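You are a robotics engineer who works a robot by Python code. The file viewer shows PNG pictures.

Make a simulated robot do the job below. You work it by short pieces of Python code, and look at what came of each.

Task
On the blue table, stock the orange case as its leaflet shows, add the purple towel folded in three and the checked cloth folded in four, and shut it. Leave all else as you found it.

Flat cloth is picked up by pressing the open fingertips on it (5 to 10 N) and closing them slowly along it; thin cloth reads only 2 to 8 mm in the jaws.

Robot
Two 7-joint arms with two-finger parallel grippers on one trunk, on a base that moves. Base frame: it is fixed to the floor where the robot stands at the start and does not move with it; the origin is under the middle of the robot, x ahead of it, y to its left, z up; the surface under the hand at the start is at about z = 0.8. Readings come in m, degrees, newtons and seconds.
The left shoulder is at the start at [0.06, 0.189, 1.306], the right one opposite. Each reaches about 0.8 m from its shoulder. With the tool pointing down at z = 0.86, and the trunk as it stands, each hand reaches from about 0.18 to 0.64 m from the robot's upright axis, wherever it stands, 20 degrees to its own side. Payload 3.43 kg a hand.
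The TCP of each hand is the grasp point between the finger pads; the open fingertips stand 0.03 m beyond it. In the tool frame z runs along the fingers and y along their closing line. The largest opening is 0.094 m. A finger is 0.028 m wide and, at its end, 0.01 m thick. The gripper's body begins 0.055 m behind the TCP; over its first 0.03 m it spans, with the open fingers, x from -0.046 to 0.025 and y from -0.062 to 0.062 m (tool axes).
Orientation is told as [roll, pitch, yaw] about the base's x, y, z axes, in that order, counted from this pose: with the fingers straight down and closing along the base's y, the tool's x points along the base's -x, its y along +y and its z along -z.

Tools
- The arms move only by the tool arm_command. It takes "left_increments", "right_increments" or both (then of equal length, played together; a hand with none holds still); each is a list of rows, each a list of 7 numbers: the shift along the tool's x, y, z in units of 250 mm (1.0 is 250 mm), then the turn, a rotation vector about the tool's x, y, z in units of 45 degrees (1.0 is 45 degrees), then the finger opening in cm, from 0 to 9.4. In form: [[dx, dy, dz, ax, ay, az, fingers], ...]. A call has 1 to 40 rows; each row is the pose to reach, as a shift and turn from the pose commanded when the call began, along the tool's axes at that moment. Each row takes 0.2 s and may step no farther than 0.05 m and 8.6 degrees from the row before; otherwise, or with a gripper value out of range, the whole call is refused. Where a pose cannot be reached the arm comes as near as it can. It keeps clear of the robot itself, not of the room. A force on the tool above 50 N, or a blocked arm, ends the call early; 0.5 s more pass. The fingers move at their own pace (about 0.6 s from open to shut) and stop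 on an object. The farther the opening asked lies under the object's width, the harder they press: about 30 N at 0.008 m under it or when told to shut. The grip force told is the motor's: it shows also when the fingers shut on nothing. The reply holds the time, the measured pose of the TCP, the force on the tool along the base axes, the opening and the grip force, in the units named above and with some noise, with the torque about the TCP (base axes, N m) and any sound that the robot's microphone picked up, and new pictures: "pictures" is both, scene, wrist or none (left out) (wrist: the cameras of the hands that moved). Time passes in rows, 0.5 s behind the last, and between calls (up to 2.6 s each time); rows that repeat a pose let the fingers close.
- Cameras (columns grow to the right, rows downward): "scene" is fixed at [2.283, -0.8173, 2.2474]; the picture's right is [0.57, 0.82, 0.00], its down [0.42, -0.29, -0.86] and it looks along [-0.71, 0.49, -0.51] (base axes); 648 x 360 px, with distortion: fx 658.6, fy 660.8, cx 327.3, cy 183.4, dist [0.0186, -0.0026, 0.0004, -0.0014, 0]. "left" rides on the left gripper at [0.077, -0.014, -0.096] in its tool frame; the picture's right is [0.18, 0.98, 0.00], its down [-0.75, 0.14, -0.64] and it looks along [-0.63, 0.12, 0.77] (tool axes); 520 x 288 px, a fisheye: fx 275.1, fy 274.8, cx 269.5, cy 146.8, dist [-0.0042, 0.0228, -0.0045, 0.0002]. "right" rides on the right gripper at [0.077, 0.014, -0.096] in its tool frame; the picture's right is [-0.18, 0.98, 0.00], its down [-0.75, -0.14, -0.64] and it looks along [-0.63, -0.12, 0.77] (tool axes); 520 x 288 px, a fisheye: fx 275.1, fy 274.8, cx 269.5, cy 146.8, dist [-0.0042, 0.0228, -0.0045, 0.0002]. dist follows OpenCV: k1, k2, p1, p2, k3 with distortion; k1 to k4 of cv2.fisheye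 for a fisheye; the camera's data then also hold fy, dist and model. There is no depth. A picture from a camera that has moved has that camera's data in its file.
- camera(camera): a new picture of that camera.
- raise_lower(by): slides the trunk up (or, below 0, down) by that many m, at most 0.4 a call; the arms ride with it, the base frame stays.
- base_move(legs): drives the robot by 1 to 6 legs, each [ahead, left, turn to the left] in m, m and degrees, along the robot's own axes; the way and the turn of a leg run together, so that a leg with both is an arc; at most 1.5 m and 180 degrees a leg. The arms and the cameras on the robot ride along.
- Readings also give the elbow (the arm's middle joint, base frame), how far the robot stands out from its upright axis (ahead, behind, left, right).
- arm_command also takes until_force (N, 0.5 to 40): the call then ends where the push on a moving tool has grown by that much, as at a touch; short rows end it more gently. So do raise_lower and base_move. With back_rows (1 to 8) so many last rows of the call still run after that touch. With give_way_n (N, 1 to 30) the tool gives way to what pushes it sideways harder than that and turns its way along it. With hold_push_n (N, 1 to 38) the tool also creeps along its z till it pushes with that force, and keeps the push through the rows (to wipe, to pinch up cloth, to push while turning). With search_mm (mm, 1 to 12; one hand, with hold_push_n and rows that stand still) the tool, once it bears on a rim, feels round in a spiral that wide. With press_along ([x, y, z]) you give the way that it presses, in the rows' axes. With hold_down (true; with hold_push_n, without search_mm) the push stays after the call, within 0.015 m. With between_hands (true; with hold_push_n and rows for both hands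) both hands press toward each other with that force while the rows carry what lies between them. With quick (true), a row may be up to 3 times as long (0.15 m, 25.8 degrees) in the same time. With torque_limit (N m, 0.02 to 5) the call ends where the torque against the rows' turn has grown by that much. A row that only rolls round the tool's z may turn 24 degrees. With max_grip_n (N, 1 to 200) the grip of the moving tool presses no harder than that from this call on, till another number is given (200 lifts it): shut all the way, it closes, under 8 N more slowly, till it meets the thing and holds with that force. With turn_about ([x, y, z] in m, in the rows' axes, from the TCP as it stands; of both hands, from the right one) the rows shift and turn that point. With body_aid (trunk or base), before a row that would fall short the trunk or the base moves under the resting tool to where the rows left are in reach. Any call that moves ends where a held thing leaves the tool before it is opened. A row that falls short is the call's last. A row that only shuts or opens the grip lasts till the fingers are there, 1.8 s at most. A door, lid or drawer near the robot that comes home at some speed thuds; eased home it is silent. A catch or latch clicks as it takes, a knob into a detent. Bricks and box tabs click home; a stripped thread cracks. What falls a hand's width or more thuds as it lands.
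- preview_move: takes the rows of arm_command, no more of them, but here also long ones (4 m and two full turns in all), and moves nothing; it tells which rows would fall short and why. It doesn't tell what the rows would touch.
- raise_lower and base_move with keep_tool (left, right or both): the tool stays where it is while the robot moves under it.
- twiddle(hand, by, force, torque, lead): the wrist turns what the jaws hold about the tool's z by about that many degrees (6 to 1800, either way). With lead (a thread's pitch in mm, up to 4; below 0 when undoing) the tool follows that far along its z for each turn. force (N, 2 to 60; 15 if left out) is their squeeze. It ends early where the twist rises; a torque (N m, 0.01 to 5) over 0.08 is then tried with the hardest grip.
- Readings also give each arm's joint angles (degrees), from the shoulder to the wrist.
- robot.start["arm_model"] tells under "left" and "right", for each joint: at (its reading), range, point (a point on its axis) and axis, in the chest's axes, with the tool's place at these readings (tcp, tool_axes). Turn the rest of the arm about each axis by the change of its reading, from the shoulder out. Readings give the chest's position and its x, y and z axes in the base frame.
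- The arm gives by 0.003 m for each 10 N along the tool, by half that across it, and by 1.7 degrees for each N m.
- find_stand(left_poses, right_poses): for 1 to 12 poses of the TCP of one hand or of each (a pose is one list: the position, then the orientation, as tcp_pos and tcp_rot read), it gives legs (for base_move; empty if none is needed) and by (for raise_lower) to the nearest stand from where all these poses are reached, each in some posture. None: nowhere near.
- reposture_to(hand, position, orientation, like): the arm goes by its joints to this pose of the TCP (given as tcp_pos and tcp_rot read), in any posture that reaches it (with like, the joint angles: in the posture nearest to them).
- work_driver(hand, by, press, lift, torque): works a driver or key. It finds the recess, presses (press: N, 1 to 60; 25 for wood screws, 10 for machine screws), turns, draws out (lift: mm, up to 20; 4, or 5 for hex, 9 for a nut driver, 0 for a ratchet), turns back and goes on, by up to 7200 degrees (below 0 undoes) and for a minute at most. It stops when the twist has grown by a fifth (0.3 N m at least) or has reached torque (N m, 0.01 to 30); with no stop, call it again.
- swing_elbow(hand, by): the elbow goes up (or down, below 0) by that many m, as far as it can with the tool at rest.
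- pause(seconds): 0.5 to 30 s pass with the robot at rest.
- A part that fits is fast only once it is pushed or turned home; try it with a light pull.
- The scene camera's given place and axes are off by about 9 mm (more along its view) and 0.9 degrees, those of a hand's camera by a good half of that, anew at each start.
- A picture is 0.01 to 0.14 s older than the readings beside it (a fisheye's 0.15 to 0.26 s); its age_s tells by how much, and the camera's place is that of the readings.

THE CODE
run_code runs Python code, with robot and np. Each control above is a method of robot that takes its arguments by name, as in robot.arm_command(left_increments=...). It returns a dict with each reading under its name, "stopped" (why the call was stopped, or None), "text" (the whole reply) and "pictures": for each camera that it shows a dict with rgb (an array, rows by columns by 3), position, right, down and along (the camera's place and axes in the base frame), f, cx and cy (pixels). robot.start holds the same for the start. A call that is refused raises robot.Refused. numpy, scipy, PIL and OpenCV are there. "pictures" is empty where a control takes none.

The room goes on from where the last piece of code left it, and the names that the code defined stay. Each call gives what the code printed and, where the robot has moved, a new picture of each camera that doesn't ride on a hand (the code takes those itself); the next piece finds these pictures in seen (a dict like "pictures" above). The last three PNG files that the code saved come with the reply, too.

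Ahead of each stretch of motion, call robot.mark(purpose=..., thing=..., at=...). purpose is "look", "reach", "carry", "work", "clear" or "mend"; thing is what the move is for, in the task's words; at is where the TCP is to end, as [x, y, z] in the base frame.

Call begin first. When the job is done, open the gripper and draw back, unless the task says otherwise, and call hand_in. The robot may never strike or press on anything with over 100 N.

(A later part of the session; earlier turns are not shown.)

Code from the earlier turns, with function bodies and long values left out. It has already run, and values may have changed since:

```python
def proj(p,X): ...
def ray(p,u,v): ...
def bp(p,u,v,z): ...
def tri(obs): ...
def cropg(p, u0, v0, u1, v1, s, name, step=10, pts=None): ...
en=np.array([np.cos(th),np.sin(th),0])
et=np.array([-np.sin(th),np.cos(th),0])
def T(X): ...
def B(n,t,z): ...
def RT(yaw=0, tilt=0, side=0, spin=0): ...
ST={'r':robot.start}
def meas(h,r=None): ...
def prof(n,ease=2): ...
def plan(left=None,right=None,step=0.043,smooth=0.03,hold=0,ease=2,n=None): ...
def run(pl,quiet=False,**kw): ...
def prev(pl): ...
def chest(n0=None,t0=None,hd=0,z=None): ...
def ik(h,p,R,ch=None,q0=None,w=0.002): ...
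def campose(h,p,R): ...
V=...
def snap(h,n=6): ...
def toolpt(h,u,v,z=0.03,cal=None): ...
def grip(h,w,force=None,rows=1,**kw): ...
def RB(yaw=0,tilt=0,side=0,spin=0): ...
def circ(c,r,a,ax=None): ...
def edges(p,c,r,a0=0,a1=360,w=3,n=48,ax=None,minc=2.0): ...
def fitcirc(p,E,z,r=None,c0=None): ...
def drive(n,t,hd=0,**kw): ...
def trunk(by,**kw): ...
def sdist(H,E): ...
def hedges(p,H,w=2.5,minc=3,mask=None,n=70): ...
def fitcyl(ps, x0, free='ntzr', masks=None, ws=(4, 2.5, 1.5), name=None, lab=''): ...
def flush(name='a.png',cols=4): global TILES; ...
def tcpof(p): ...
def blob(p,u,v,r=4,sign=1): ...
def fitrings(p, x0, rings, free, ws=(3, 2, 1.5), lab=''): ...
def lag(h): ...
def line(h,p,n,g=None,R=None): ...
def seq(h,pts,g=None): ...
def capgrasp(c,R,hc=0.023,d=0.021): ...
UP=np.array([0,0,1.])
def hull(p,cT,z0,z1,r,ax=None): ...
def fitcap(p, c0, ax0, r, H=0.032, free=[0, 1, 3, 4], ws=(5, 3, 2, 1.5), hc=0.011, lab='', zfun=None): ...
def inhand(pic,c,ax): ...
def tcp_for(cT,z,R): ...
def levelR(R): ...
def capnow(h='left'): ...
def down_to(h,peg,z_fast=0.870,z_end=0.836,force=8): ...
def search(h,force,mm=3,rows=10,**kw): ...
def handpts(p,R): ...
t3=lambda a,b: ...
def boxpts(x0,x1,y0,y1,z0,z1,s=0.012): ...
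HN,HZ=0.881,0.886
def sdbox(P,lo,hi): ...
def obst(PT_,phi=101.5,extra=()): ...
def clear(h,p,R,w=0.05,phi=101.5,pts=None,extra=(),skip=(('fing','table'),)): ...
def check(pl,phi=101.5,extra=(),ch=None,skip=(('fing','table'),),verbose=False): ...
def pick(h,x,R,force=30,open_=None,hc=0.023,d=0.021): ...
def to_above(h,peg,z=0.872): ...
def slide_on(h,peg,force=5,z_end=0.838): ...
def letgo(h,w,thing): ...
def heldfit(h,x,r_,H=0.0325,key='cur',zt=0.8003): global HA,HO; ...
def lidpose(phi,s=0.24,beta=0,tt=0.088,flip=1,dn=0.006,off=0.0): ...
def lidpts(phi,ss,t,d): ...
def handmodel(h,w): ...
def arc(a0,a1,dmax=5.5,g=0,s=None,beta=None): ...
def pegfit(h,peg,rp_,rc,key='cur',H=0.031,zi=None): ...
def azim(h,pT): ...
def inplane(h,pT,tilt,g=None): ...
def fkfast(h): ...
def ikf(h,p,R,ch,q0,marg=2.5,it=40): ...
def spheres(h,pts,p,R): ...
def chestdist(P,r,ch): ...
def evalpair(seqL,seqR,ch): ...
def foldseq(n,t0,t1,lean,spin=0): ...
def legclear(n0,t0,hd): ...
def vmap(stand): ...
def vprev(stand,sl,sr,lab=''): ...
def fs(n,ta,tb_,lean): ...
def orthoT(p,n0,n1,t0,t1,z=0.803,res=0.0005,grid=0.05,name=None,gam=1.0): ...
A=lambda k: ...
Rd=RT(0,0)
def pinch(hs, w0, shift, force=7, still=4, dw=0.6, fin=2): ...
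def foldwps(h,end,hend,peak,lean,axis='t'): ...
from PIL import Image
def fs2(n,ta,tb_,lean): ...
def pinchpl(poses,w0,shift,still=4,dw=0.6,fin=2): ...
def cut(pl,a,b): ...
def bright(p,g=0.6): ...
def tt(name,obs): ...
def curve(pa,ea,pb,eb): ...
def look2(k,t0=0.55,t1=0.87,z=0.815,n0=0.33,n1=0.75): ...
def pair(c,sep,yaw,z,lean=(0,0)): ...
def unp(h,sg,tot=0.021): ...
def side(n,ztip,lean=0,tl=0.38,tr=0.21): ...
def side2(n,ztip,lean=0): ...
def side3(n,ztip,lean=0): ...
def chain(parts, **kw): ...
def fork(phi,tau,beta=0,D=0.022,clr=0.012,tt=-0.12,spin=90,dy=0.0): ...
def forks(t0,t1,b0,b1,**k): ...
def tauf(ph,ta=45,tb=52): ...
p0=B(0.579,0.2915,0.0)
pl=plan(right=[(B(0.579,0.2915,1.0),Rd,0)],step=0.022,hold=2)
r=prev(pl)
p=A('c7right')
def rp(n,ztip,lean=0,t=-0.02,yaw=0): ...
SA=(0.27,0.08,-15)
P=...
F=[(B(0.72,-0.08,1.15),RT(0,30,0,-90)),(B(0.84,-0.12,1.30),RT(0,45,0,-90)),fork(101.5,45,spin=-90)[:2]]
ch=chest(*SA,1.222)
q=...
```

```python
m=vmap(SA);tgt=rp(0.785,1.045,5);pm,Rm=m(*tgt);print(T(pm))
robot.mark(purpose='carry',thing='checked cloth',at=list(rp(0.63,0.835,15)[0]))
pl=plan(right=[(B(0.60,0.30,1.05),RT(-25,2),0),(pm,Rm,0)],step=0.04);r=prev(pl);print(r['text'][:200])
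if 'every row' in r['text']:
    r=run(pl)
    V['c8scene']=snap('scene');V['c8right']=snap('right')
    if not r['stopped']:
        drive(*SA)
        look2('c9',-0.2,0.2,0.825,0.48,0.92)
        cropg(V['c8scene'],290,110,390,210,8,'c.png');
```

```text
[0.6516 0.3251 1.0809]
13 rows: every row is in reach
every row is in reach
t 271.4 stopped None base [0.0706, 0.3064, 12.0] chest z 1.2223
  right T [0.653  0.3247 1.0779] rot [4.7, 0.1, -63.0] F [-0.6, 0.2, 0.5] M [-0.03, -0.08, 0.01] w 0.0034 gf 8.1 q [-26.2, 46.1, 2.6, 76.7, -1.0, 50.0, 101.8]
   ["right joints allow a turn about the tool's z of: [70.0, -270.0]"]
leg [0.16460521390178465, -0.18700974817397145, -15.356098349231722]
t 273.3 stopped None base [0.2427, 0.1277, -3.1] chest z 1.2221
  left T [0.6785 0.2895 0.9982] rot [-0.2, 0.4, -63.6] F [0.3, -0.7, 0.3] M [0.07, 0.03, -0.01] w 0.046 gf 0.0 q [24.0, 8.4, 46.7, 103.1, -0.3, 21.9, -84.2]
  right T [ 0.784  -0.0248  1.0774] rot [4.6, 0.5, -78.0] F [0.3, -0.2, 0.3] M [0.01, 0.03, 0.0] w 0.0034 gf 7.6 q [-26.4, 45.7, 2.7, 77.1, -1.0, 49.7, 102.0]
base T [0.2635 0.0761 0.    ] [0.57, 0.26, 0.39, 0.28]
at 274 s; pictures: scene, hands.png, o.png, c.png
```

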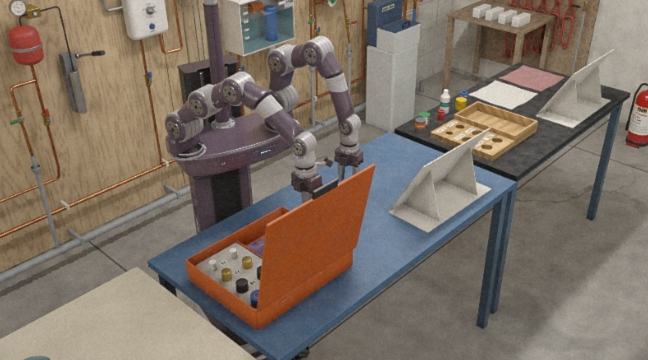

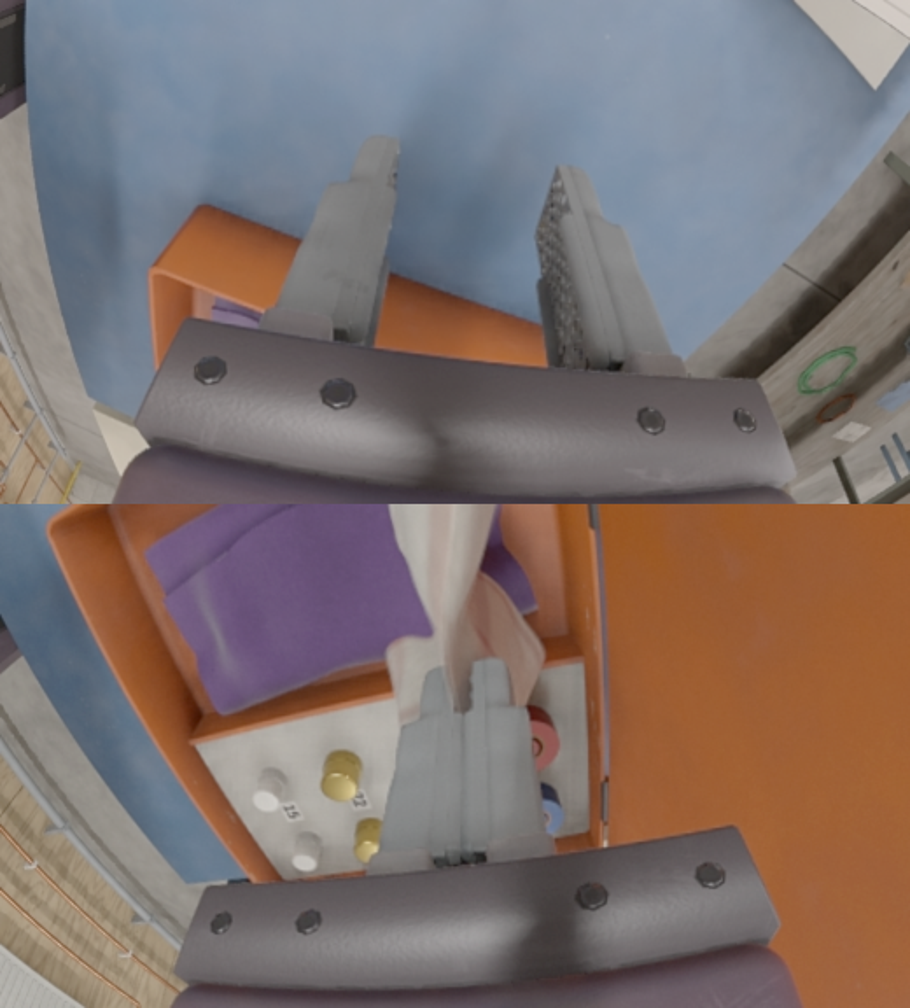

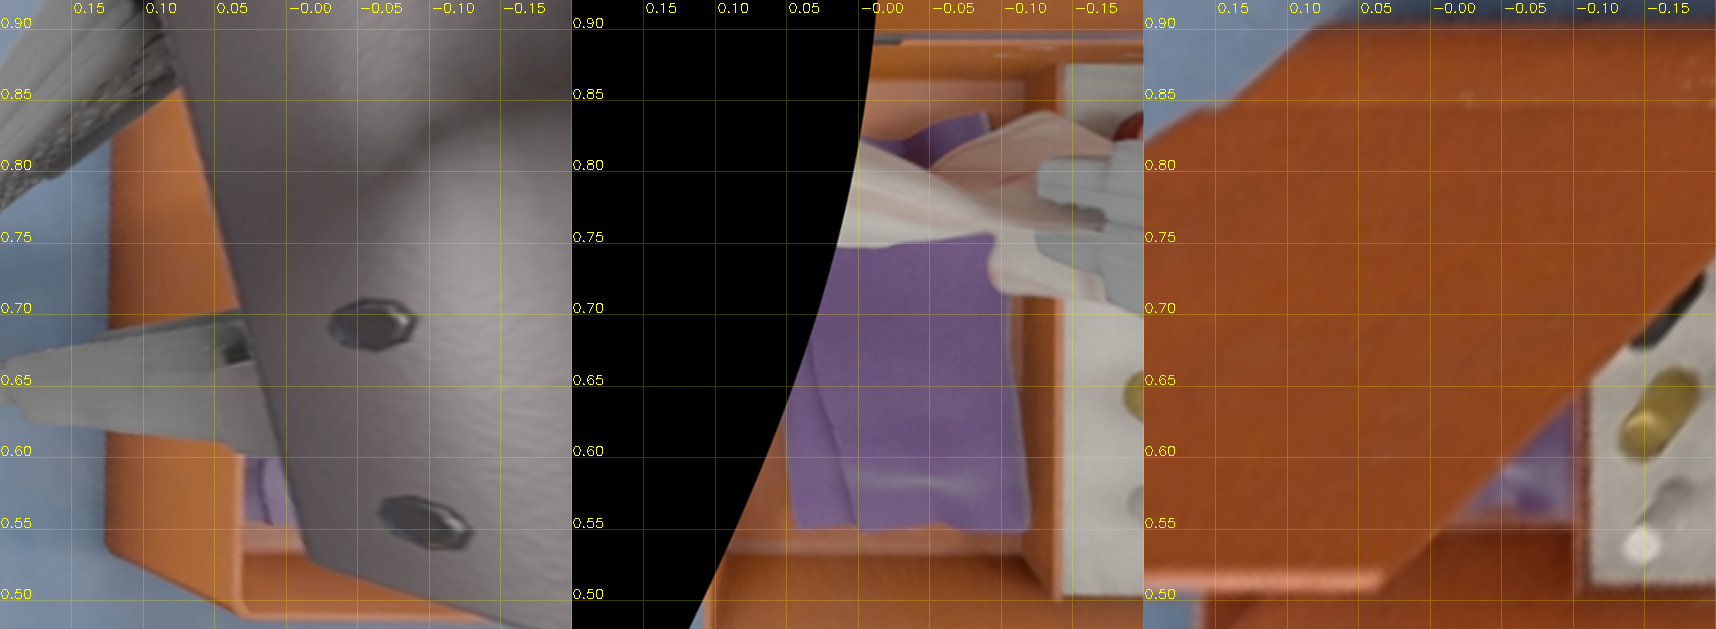

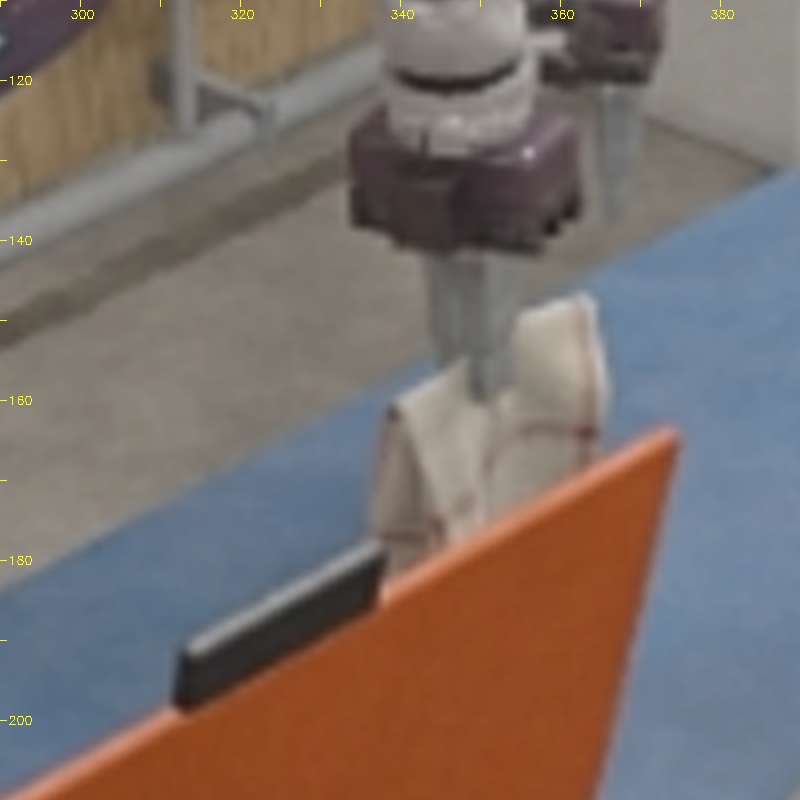

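```python
tt_=-0.024
P=[rp(0.806,0.99,6,tt_),rp(0.79,0.953,6,tt_),rp(0.73,0.936,8,tt_),rp(0.675,0.903,11,tt_),rp(0.638,0.868,14,tt_),rp(0.615,0.84,16,tt_)]
pl=plan(right=[(*p,0) for p in P],step=0.02,smooth=0.015,hold=1);r=prev(pl);print(r['text'][:200]);check(pl)
if 'every row' in r['text']:
    run(pl)
    V['d1']=snap('right');Image.fromarray(V['d1']['rgb']).resize((1300,720),Image.BICUBIC).save('a.png')
    orthoT(A('d1'),0.5,0.9,-0.2,0.12,z=0.83,res=0.0006,name='o.png');
```

```text
19 rows: every row is in reach
every row is in reach
right clearance [(0.031, 'body-case', 17), (0.031, 'body-case', 18), (0.037, 'body-case', 16), (0.052, 'body-case', 15)]
t 280.5 stopped None base [0.2427, 0.1277, -3.1] chest z 1.2223
  right T [ 0.6059 -0.0205  0.8758] rot [15.9, -0.2, -78.3] F [0.1, -0.1, 0.8] M [0.02, 0.03, 0.01] w 0.0034 gf 8.4 q [-35.1, 6.3, 94.4, 60.0, -52.3, 7.1, 161.6]
   ["right joints allow a turn about the tool's z of: [10.0, -360.0]"]
at 281 s; pictures: scene, a.png, o.png
```

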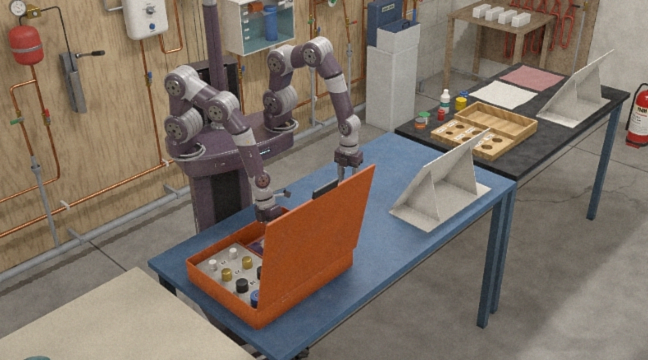

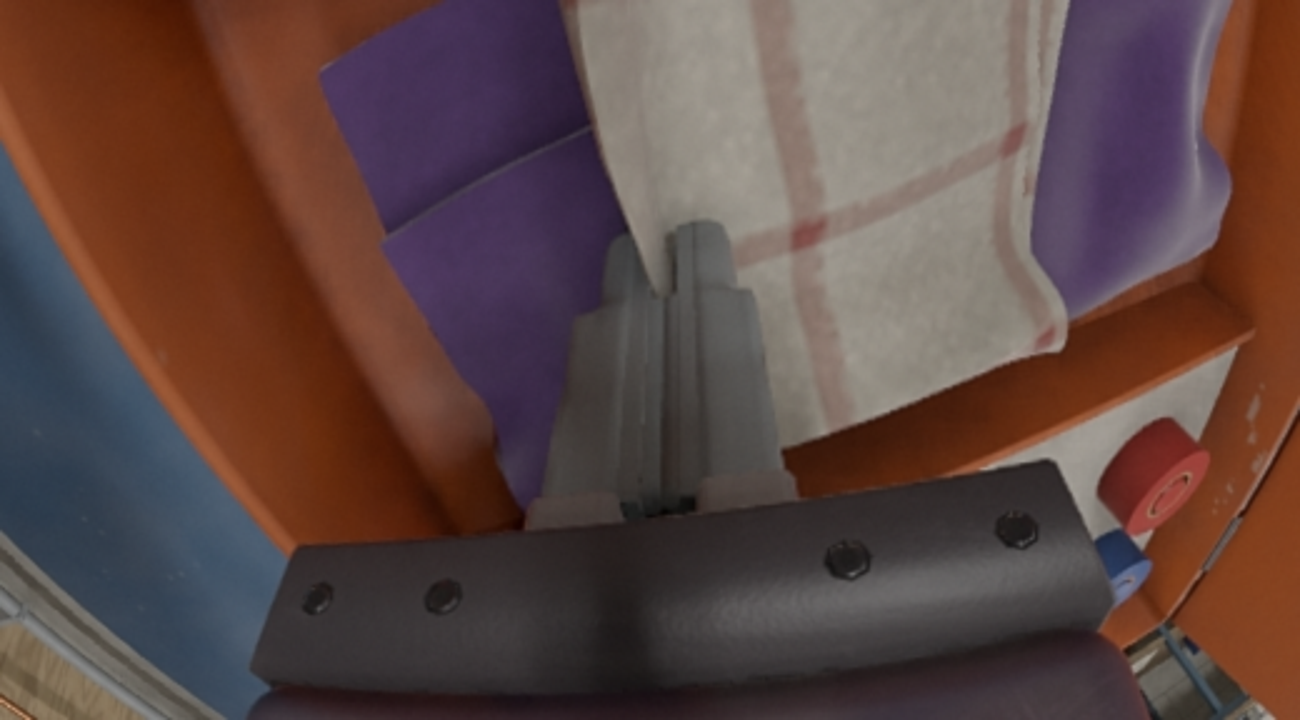

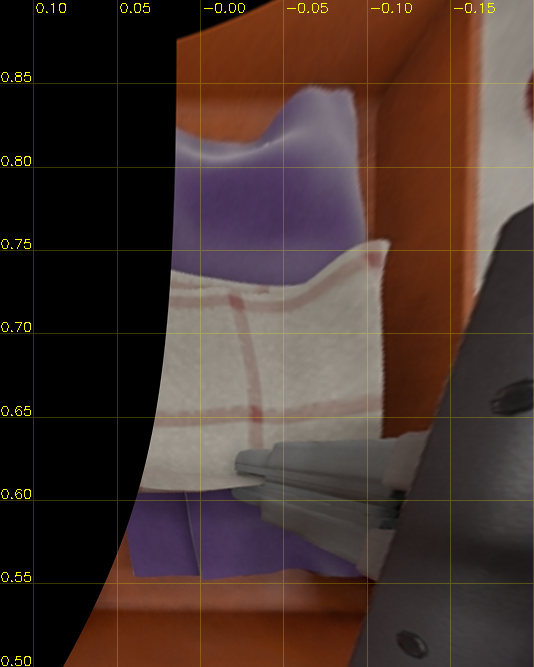

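```python
pl=chain([lambda:{'right':([rp(0.615,0.842,14,tt_)]*3,[4.5]*3)},
  dict(right=[(*rp(0.592,0.846,7,tt_),4.5),(*rp(0.583,0.87,3,tt_),4.5),(*rp(0.61,0.93,3,-0.015),4.8),(*rp(0.68,1.0,12,-0.01),5.2)],step=0.033,smooth=0.012,hold=1)])
r=prev(pl);print(r['text'][:300]);check(pl)
print([tuple(np.round(T(p),3)) for p,R in pl['right'][0]])
if 'every row' in r['text']:
    robot.mark(purpose='clear',thing='checked cloth',at=list(pl['right'][0][-1][0]))
    run(pl)
    V['d2']=snap('right');Image.fromarray(V['d2']['rgb']).resize((1300,720),Image.BICUBIC).save('a.png')
    orthoT(A('d2'),0.5,0.9,-0.2,0.12,z=0.83,res=0.0006,name='o.png');
```

```text
13 rows: every row is in reach
every row is in reach
right clearance [(0.015, 'fing-case', 5), (0.021, 'fing-case', 4), (0.029, 'fing-case', 3), (0.033, 'fing-case', 0)]
[(np.float64(0.608), np.float64(-0.024), np.float64(0.877)), (np.float64(0.608), np.float64(-0.024), np.float64(0.877)), (np.float64(0.608), np.float64(-0.024), np.float64(0.877)), (np.float64(0.602), np.float64(-0.024), np.float64(0.878)), (np.float64(0.592), np.float64(-0.024), np.float64(0.881)), (np.float64(0.583), np.float64(-0.024), np.float64(0.905)), (np.float64(0.594), np.float64(-0.02), np.float64(0.935)), (np.float64(0.608), np.float64(-0.015), np.float64(0.964)), (np.float64(0.629), np.float64(-0.013), np.float64(0.988)), (np.float64(0.652), np.float64(-0.012), np.float64(1.012)), (np.float64(0.666), np.float64(-0.011), np.float64(1.027)), (np.float64(0.674), np.float64(-0.01), np.float64(1.035)), (np.float64(0.674), np.float64(-0.01), np.float64(1.035))]
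t 283.4 stopped None base [0.2427, 0.1277, -3.1] chest z 1.226
  right T [ 0.6734 -0.0056  1.0357] rot [12.1, -0.3, -78.4] F [-0.3, 0.1, 0.8] M [-0.01, -0.04, 0.0] w 0.0507 gf 0.1 q [-33.0, 24.8, 21.7, 103.7, -12.7, 18.7, 119.9]
   ["right joints allow a turn about the tool's z of: [50.0, -290.0]"]
at 283 s; pictures: scene, a.png, o.png
```

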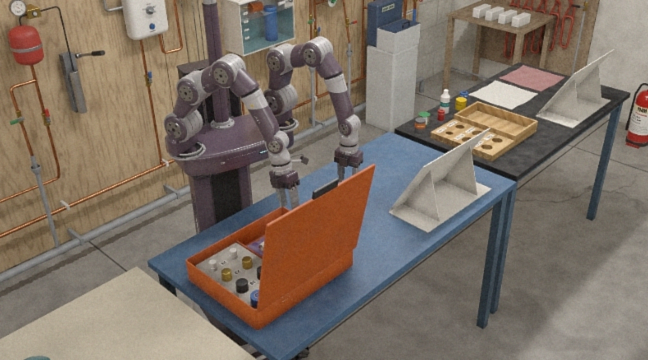

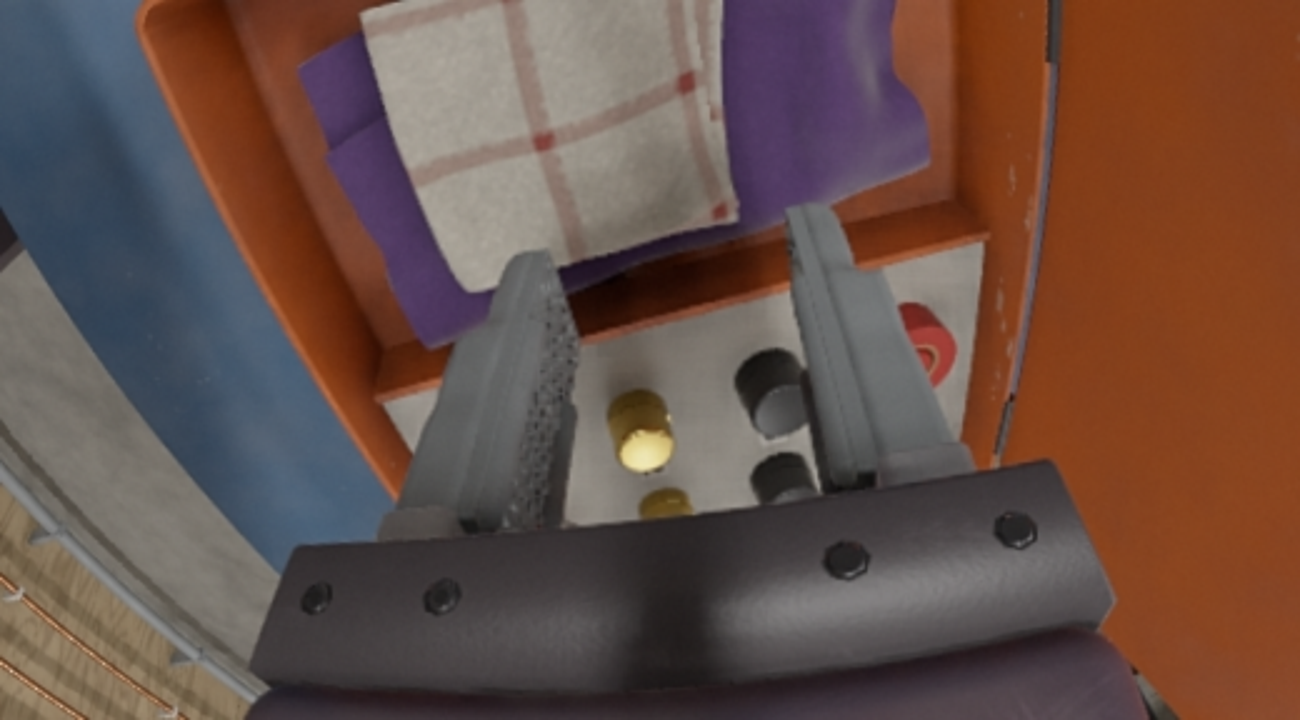

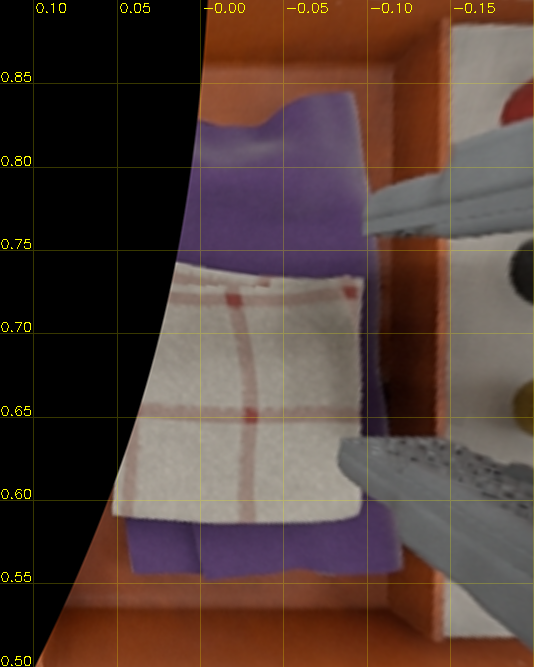

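```python
def camat(h,p,R):
    q=dict(A('d2'));p0,R0=meas('right');M=R@R0.T
    q['position']=p+M@(q['position']-p0)
    for k in('right','down','along'):q[k]=M@q[k]
    return q
pts=np.array([B(n,t,0.83) for n,t in[(0.59,0.06),(0.75,0.06),(0.85,0.06),(0.59,-0.1),(0.75,-0.1)]])
for pos,sd in [((0.72,0.0,1.12),10),((0.72,0.01,1.12),15),((0.73,0.03,1.12),8),((0.72,-0.01,1.12),18)]:
    R=RT(0,16,sd,-90);print(pos,sd,proj(camat('right',B(*pos),R),pts).round().tolist())
```

```text
(0.72, 0.0, 1.12) 10 [[123.0, 41.0], [232.0, 9.0], [299.0, -3.0], [158.0, 139.0], [255.0, 111.0]]
(0.72, 0.01, 1.12) 15 [[131.0, 61.0], [238.0, 33.0], [303.0, 21.0], [162.0, 159.0], [259.0, 134.0]]
(0.73, 0.03, 1.12) 8 [[121.0, 58.0], [228.0, 24.0], [295.0, 10.0], [158.0, 151.0], [252.0, 123.0]]
(0.72, -0.01, 1.12) 18 [[131.0, 56.0], [238.0, 29.0], [303.0, 19.0], [159.0, 157.0], [258.0, 132.0]]
at 283 s; pictures: none, as the robot has not moved
```

```python
pf0,Rf0,wf0=fork(101.5,45,spin=-90);pre=pf0-0.055*Rf0[:,2]
wp=(B(0.725,0.0,1.13),RT(0,20,14,-90),5.8)
pl=plan(right=[wp],step=0.043,hold=1)
full=chain([lambda:pl,dict(right=[(B(0.82,-0.085,1.275),RT(0,38,4,-90),6.5),(pre,Rf0,6.5),(pf0,Rf0,6.5)],step=0.043)])
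r=prev(full);print(r['text'][:300])
if 'every row' in r['text']:
    robot.mark(purpose='reach',thing='lid of the orange case',at=list(pf0))
    run(pl)
    V['d3']=snap('right');Image.fromarray(V['d3']['rgb']).resize((1560,864),Image.BICUBIC).save('a.png')
    orthoT(A('d3'),0.5,0.9,-0.36,0.12,z=0.83,res=0.0006,name='o.png');
```

```text
15 rows: every row is in reach
every row is in reach
t 285.0 stopped None base [0.2427, 0.1277, -3.1] chest z 1.226
  right T [ 0.7247 -0.0001  1.1303] rot [20.6, 13.2, -73.3] F [-0.8, -0.8, -0.1] M [0.1, -0.1, -0.02] w 0.0577 gf 0.0 q [-25.3, 18.2, 17.2, 100.1, 25.7, 24.4, 76.3]
   ["right joints allow a turn about the tool's z of: [90.0, -250.0]"]
at 285 s; pictures: scene, a.png, o.png
```

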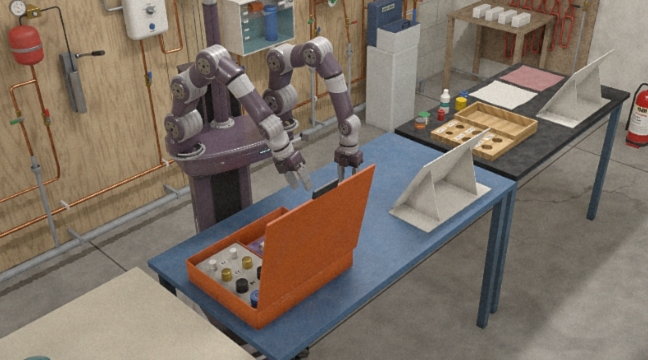

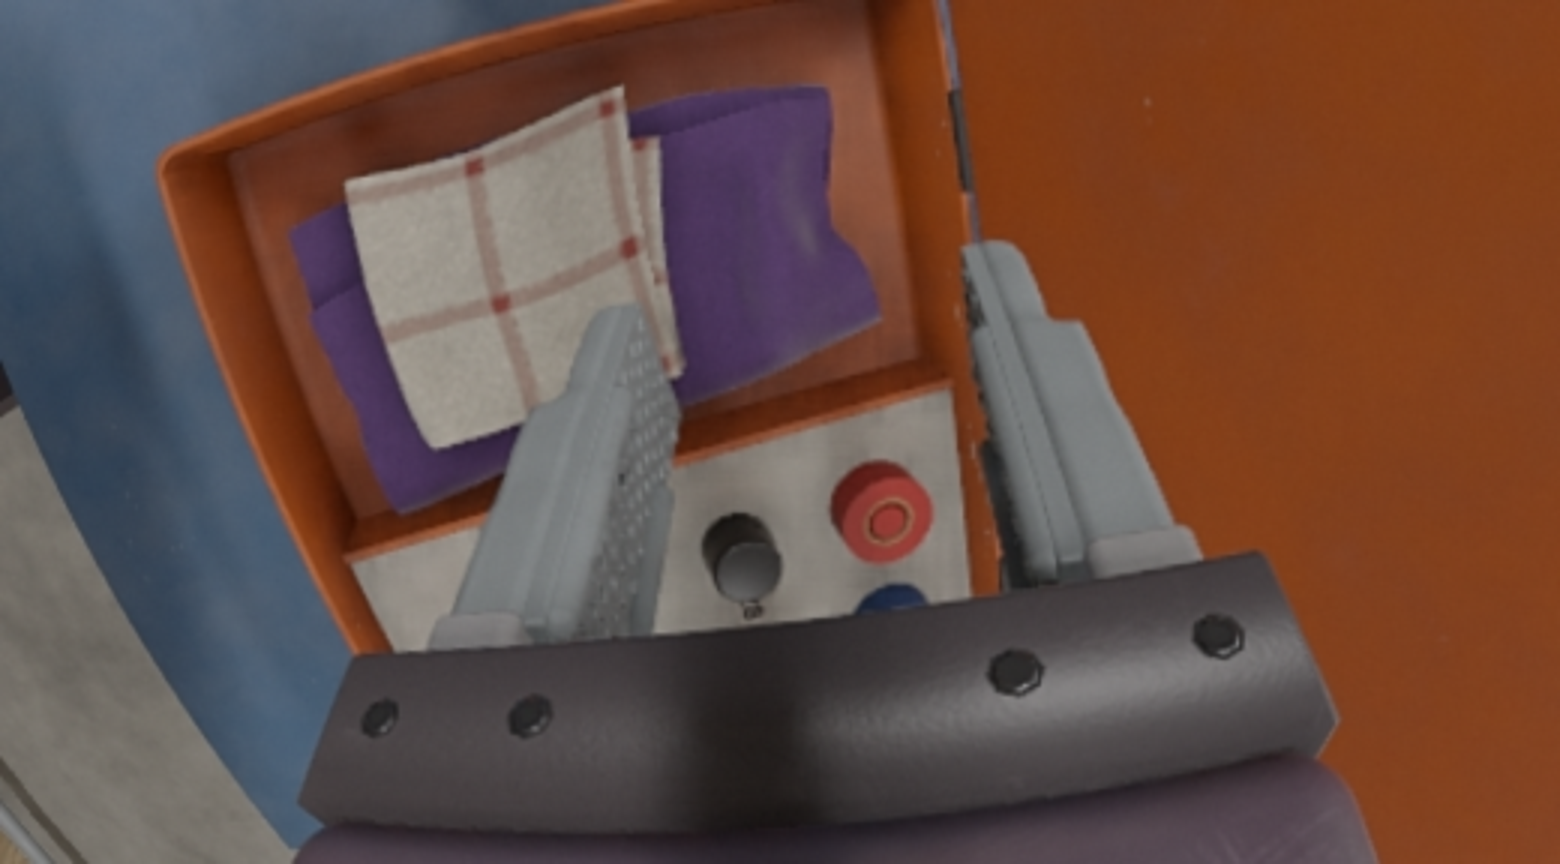

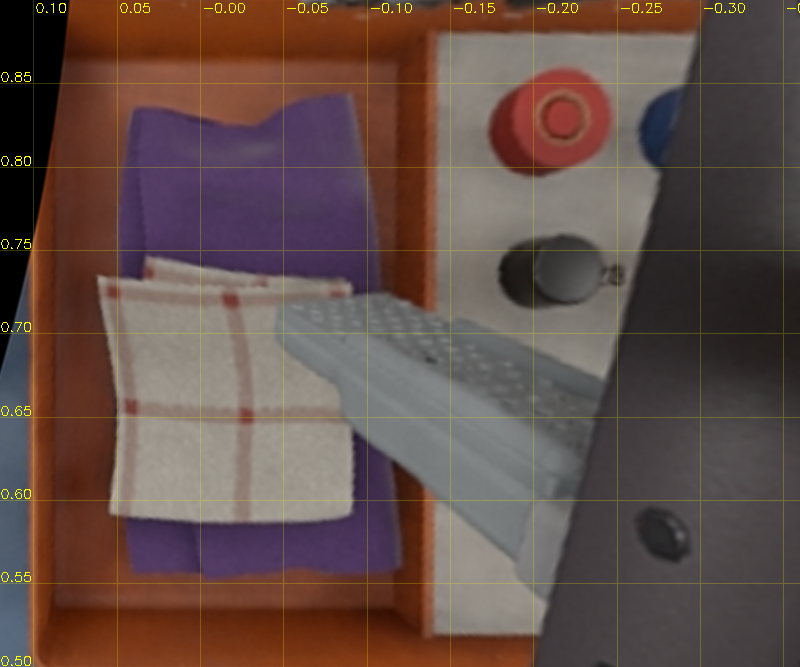

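```python
tt('towel far-right corner',[(A('d3'),293.3,106.7),(A('d2'),371.2,65.2),(A('d1'),487,97),(A('c9right'),307,60.6)])
tt('towel far-left corner',[(A('d3'),276,29.3),(A('t6right'),170/1.75,(740-504)/1.75)])
tt('towel near-right corner',[(A('d3'),133.3,171),(A('d2'),171.6,138.5),(A('c9right'),126,119)])
tt('cloth centre mark',[(A('d3'),167,100.8),(A('d2'),217.6,56.8)])
cropg(bright(V['d1'],0.7),400,0,520,130,8,'a.png')
cropg(bright(V['c7right'],0.7),0,40,200,260,5,'b.png')
cropg(bright(V['t6right'],0.7),30,20,200,160,7,'c.png');
```

```text
towel far-right corner [ 0.8411 -0.0877  0.8349] [array([-0.7, -0.9]), array([-0.4, -0.3]), array([-0. ,  1.3]), array([1. , 0.5])]
towel far-left corner [0.833  0.0408 0.8338] [array([-1.6, -1. ]), array([-2.1, -0.7])]
towel near-right corner [ 0.5659 -0.1098  0.8466] [array([-1.3, -1.9]), array([0.1, 0.3]), array([1.2, 1.7])]
cloth centre mark [ 0.6527 -0.0245  0.8482] [array([-0.4,  0.3]), array([ 0.5, -0.4])]
at 285 s; pictures: a.png, b.png, c.png
```

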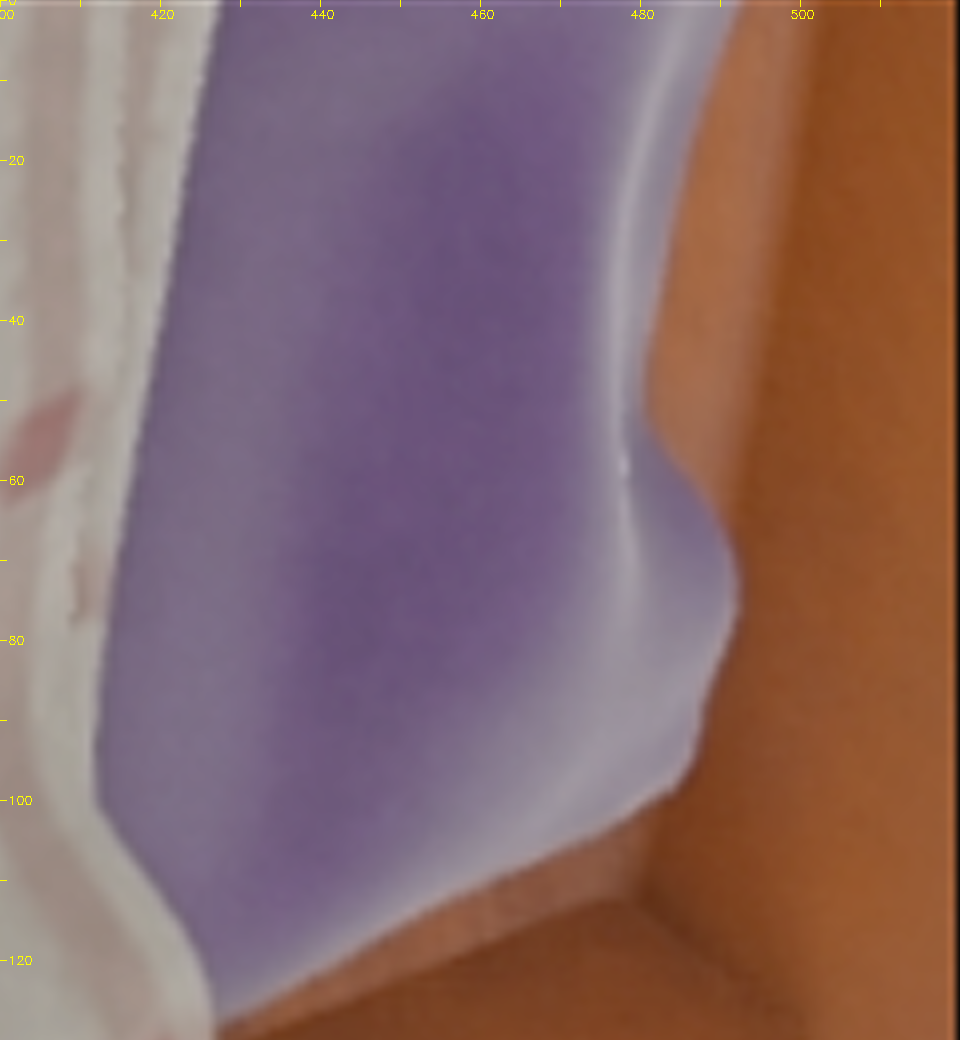

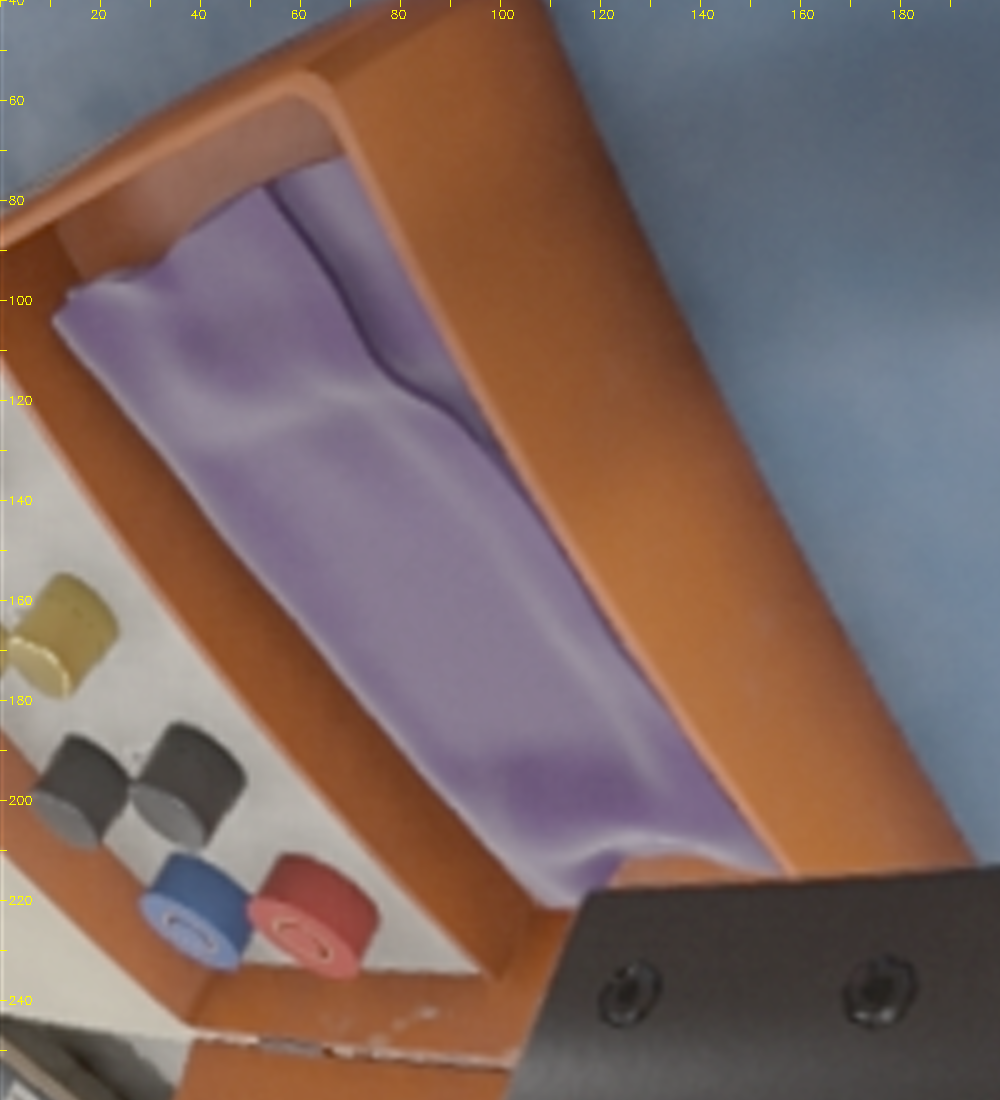

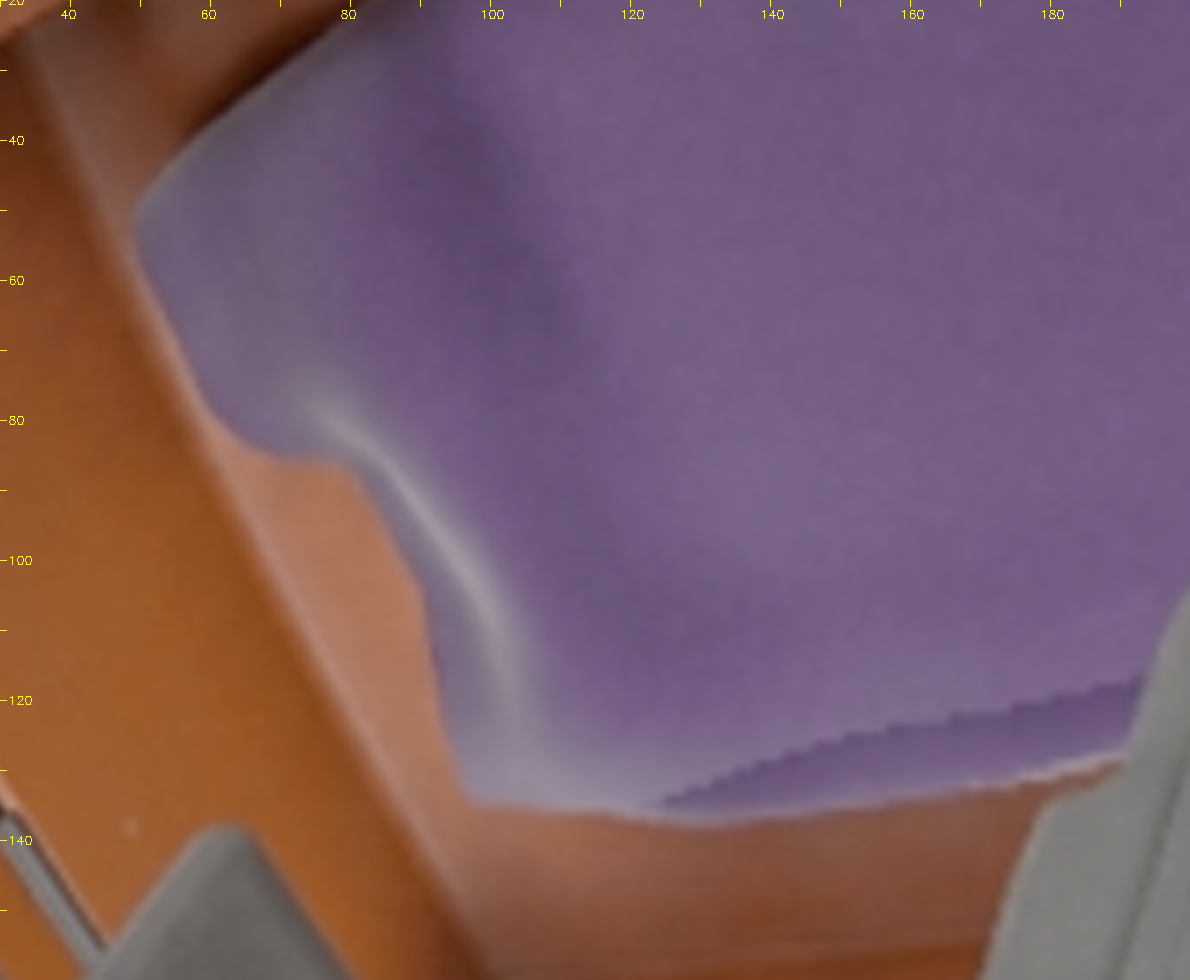

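```python
pl=plan(right=[(B(0.815,-0.08,1.275),RT(0,38,5,-90),6.5),(pre,Rf0,6.8)],step=0.043,hold=1)
r=prev(pl);print(r['text'][:200]);check(pl)
def tabpts(phi): return np.vstack([proj(A('e'),lidpts(phi,[0.355,0.385],t,d)) for t in(-0.17,-0.07) for d in (0,0.012)])
if 'every row' in r['text']:
    run(pl)
    V['e']=V['e1']=snap('right');cropg(bright(V['e'],0.7),100,0,440,220,4,'a.png',pts=tabpts(101.5));
```

```text
10 rows: every row is in reach
every row is in reach
right clearance [(0.027, 'fing-lid', 8), (0.027, 'fing-lid', 9), (0.032, 'fing-lid', 7), (0.046, 'fing-lid', 6)]
t 287.4 stopped None base [0.2427, 0.1277, -3.1] chest z 1.226
  right T [ 0.9019 -0.121   1.2899] rot [44.9, 0.1, -78.0] F [0.2, -0.3, 1.5] M [0.01, 0.16, 0.03] w 0.0668 gf 0.1 q [-14.6, 33.1, 2.4, 68.6, 0.7, 31.0, 89.1]
   ["right joints allow a turn about the tool's z of: [80.0, -260.0]"]
at 287 s; pictures: scene, a.png
```

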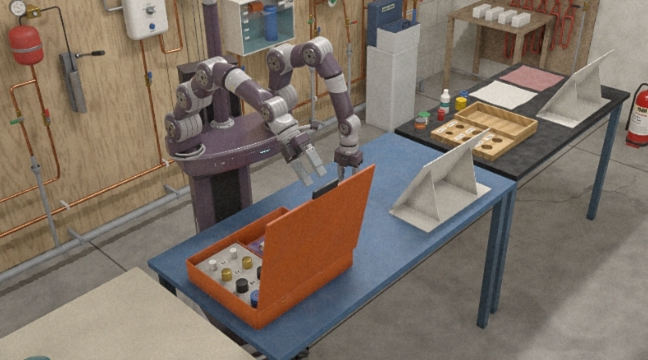

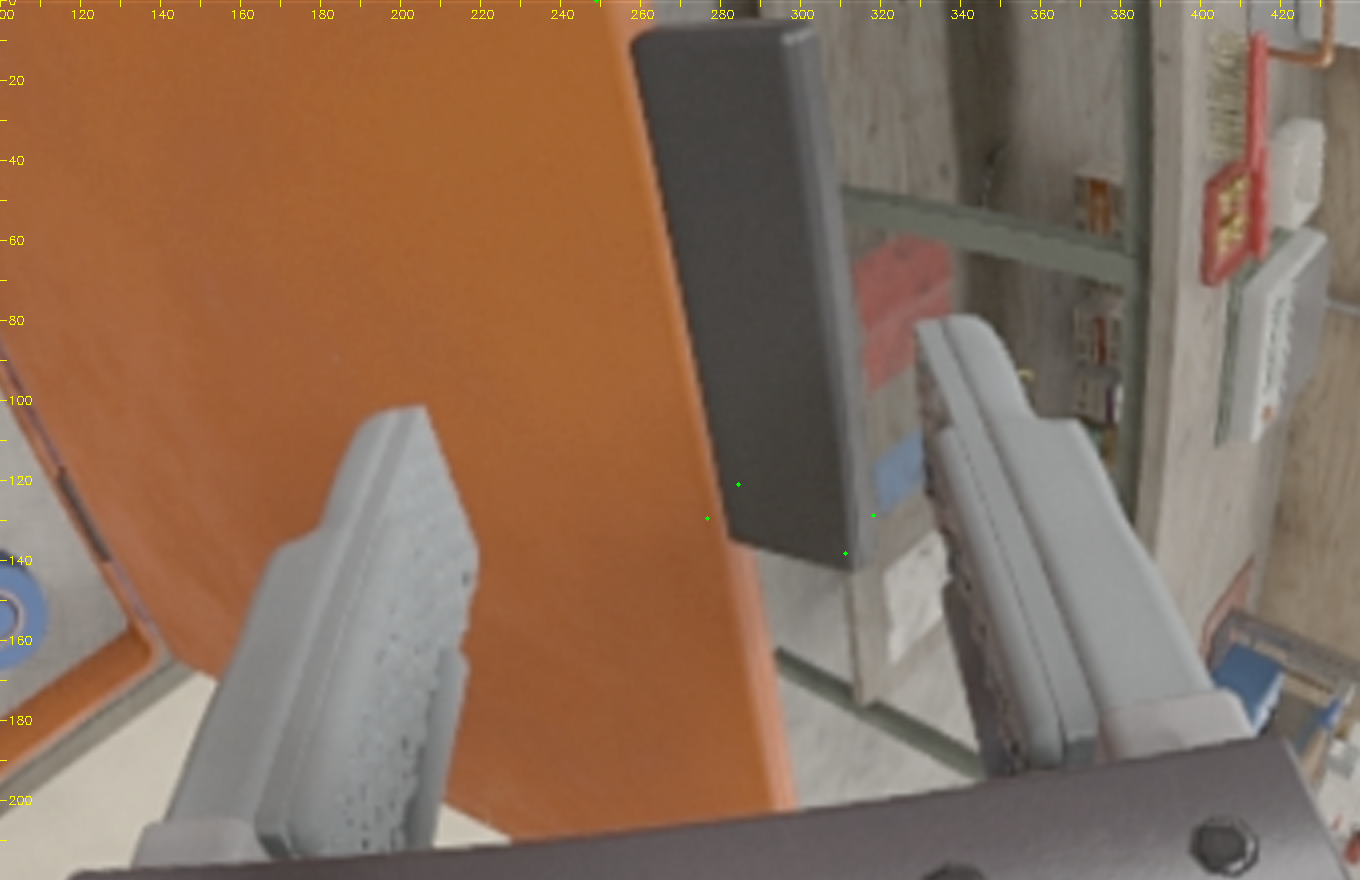

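```python
E_=A('e1');S_=A('c5scene')
def lidc(X,phi=101.5):
    a=np.radians(phi);u=-np.cos(a)*en+np.sin(a)*UP;w=np.sin(a)*en+np.cos(a)*UP;d=X-B(HN,0,HZ);return np.round([d@u,d@et,d@w],4)
for nm,o in [('L top front',[(E_,296,9),(S_,336.6,177)]),('L top back',[(E_,304,6),(S_,338.2,178.4)]),('R top front',[(E_,312,143),(S_,312.6,190.8)]),('R top back',[(E_,318,139),(S_,314,192.2)])]:
    X,e=tri(o);print(nm,np.round(T(X),4),'s,t,d',lidc(X),e)
# the same corners, cut with the lid's inner plane
a=np.radians(101.5);w=np.sin(a)*en+np.cos(a)*UP
for d0 in (0,0.004,0.008):
    o=[]
    for uv in [(258,9),(296,9),(282,134),(312,143)]:
        r_=ray(E_,*uv);k=(B(HN,0,HZ)+d0*w-E_['position'])@w/(r_@w);o.append(lidc(E_['position']+k*r_))
    print(d0,o)
```

```text
L top front [ 0.9632 -0.0738  1.2644] s,t,d [ 0.3872 -0.0738  0.0051] [array([ 4.6, -7.8]), array([-1.7,  0.7])]
L top back [ 0.971  -0.0745  1.2634] s,t,d [ 0.3878 -0.0745  0.013 ] [array([ 3.9, -6.5]), array([-1.5,  0.6])]
R top front [ 0.961  -0.1703  1.2637] s,t,d [ 0.3861 -0.1703  0.0031] [array([ 2.5, -6.7]), array([-1.9, -0.1])]
R top back [ 0.9687 -0.1723  1.2632] s,t,d [ 0.3871 -0.1723  0.0108] [array([ 2.4, -6.3]), array([-1.8, -0.1])]
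0 [array([ 0.3604, -0.0763, -0.    ]), array([ 0.3864, -0.0772,  0.    ]), array([ 0.3592, -0.1733, -0.    ]), array([ 0.3852, -0.1745, -0.    ])]
0.004 [array([ 0.3572, -0.0772,  0.004 ]), array([ 0.3841, -0.0782,  0.004 ]), array([ 0.3561, -0.1772,  0.004 ]), array([ 0.3828, -0.1784,  0.004 ])]
0.008 [array([ 0.3541, -0.0782,  0.008 ]), array([ 0.3817, -0.0791,  0.008 ]), array([ 0.3529, -0.181 ,  0.008 ]), array([ 0.3804, -0.1823,  0.008 ])]
at 287 s; pictures: none, as the robot has not moved
```

```python
def farc(a0,a1,dmax=4.5,ease=2,**k):
    n=1
    while np.diff(np.r_[0,prof(n,ease)]).max()*abs(a1-a0)>dmax:n+=1
    As=a0+(a1-a0)*prof(n,ease);F=[fork(x,tauf(x),spin=-90,tt=-0.122,D=0.023,**k) for x in As]
    return {'right':([f[:2] for f in F],[float(f[2]) for f in F])},As
f0=fork(101.5,45,spin=-90,tt=-0.122,D=0.023)
pl1=plan(right=[(f0[0],f0[1],6.8)],step=0.025,hold=1)
pl2,As=farc(101.5,65);print(As.round(1),np.round(pl2['right'][1],1))
r=prev(chain([lambda:pl1,lambda:pl2]));print(r['text'][:200])
SB=(0.2635-0.17,0.078,-14.7)
pl3,A3=farc(65,0);vprev(SB,None,[pl2['right'][0][-1]]+pl3['right'][0])
if 'every row' in r['text']:
    r=run(pl1)
    V['e']=V['e2']=snap('right');a_=cropg(bright(V['e'],0.7),100,0,440,220,3,None,pts=tabpts(101.5))
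    if not r['stopped'] and np.linalg.norm(r['right_contact_force'])<3:
        robot.mark(purpose='work',thing='lid of the orange case',at=list(pl3['right'][0][-1][0]))
        r=run(pl2)
        V['e']=V['e3']=snap('right');a_=np.vstack([a_,cropg(bright(V['e'],0.7),100,0,440,220,3,None,pts=tabpts(65))])
    Image.fromarray(a_).save('a.png')
```

```text
[100.1  97.4  93.4  89.3  85.3  81.2  77.2  73.1  69.1  66.4  65. ] [6.4 6.1 5.5 5.1 4.7 4.4 4.1 3.8 3.6 3.5 3.4]
16 rows: every row is in reach
every row is in reach
 (0.0935, 0.078, -14.7) every row is in reach
t 288.7 stopped None base [0.2427, 0.1277, -3.1] chest z 1.226
  right T [ 0.9411 -0.1224  1.25  ] rot [44.8, 0.1, -78.0] F [0.4, -0.2, 1.8] M [-0.01, 0.21, 0.03] w 0.0668 gf 0.1 q [-14.4, 43.7, 1.3, 59.1, 1.0, 31.0, 88.8]
   ["right joints allow a turn about the tool's z of: [80.0, -260.0]"]
t 291.4 stopped None base [0.2427, 0.1277, -3.1] chest z 1.2261
  right T [ 0.7112 -0.122   1.2394] rot [46.3, 0.0, -78.4] F [-1.9, -0.1, 6.4] M [0.07, 0.11, 0.05] w 0.0356 gf 1.6 q [-14.4, -5.2, 19.1, 116.5, 4.5, 3.3, 85.4]
   ["right joints allow a turn about the tool's z of: [100.0, -260.0]"]
at 291 s; pictures: scene, a.png
```

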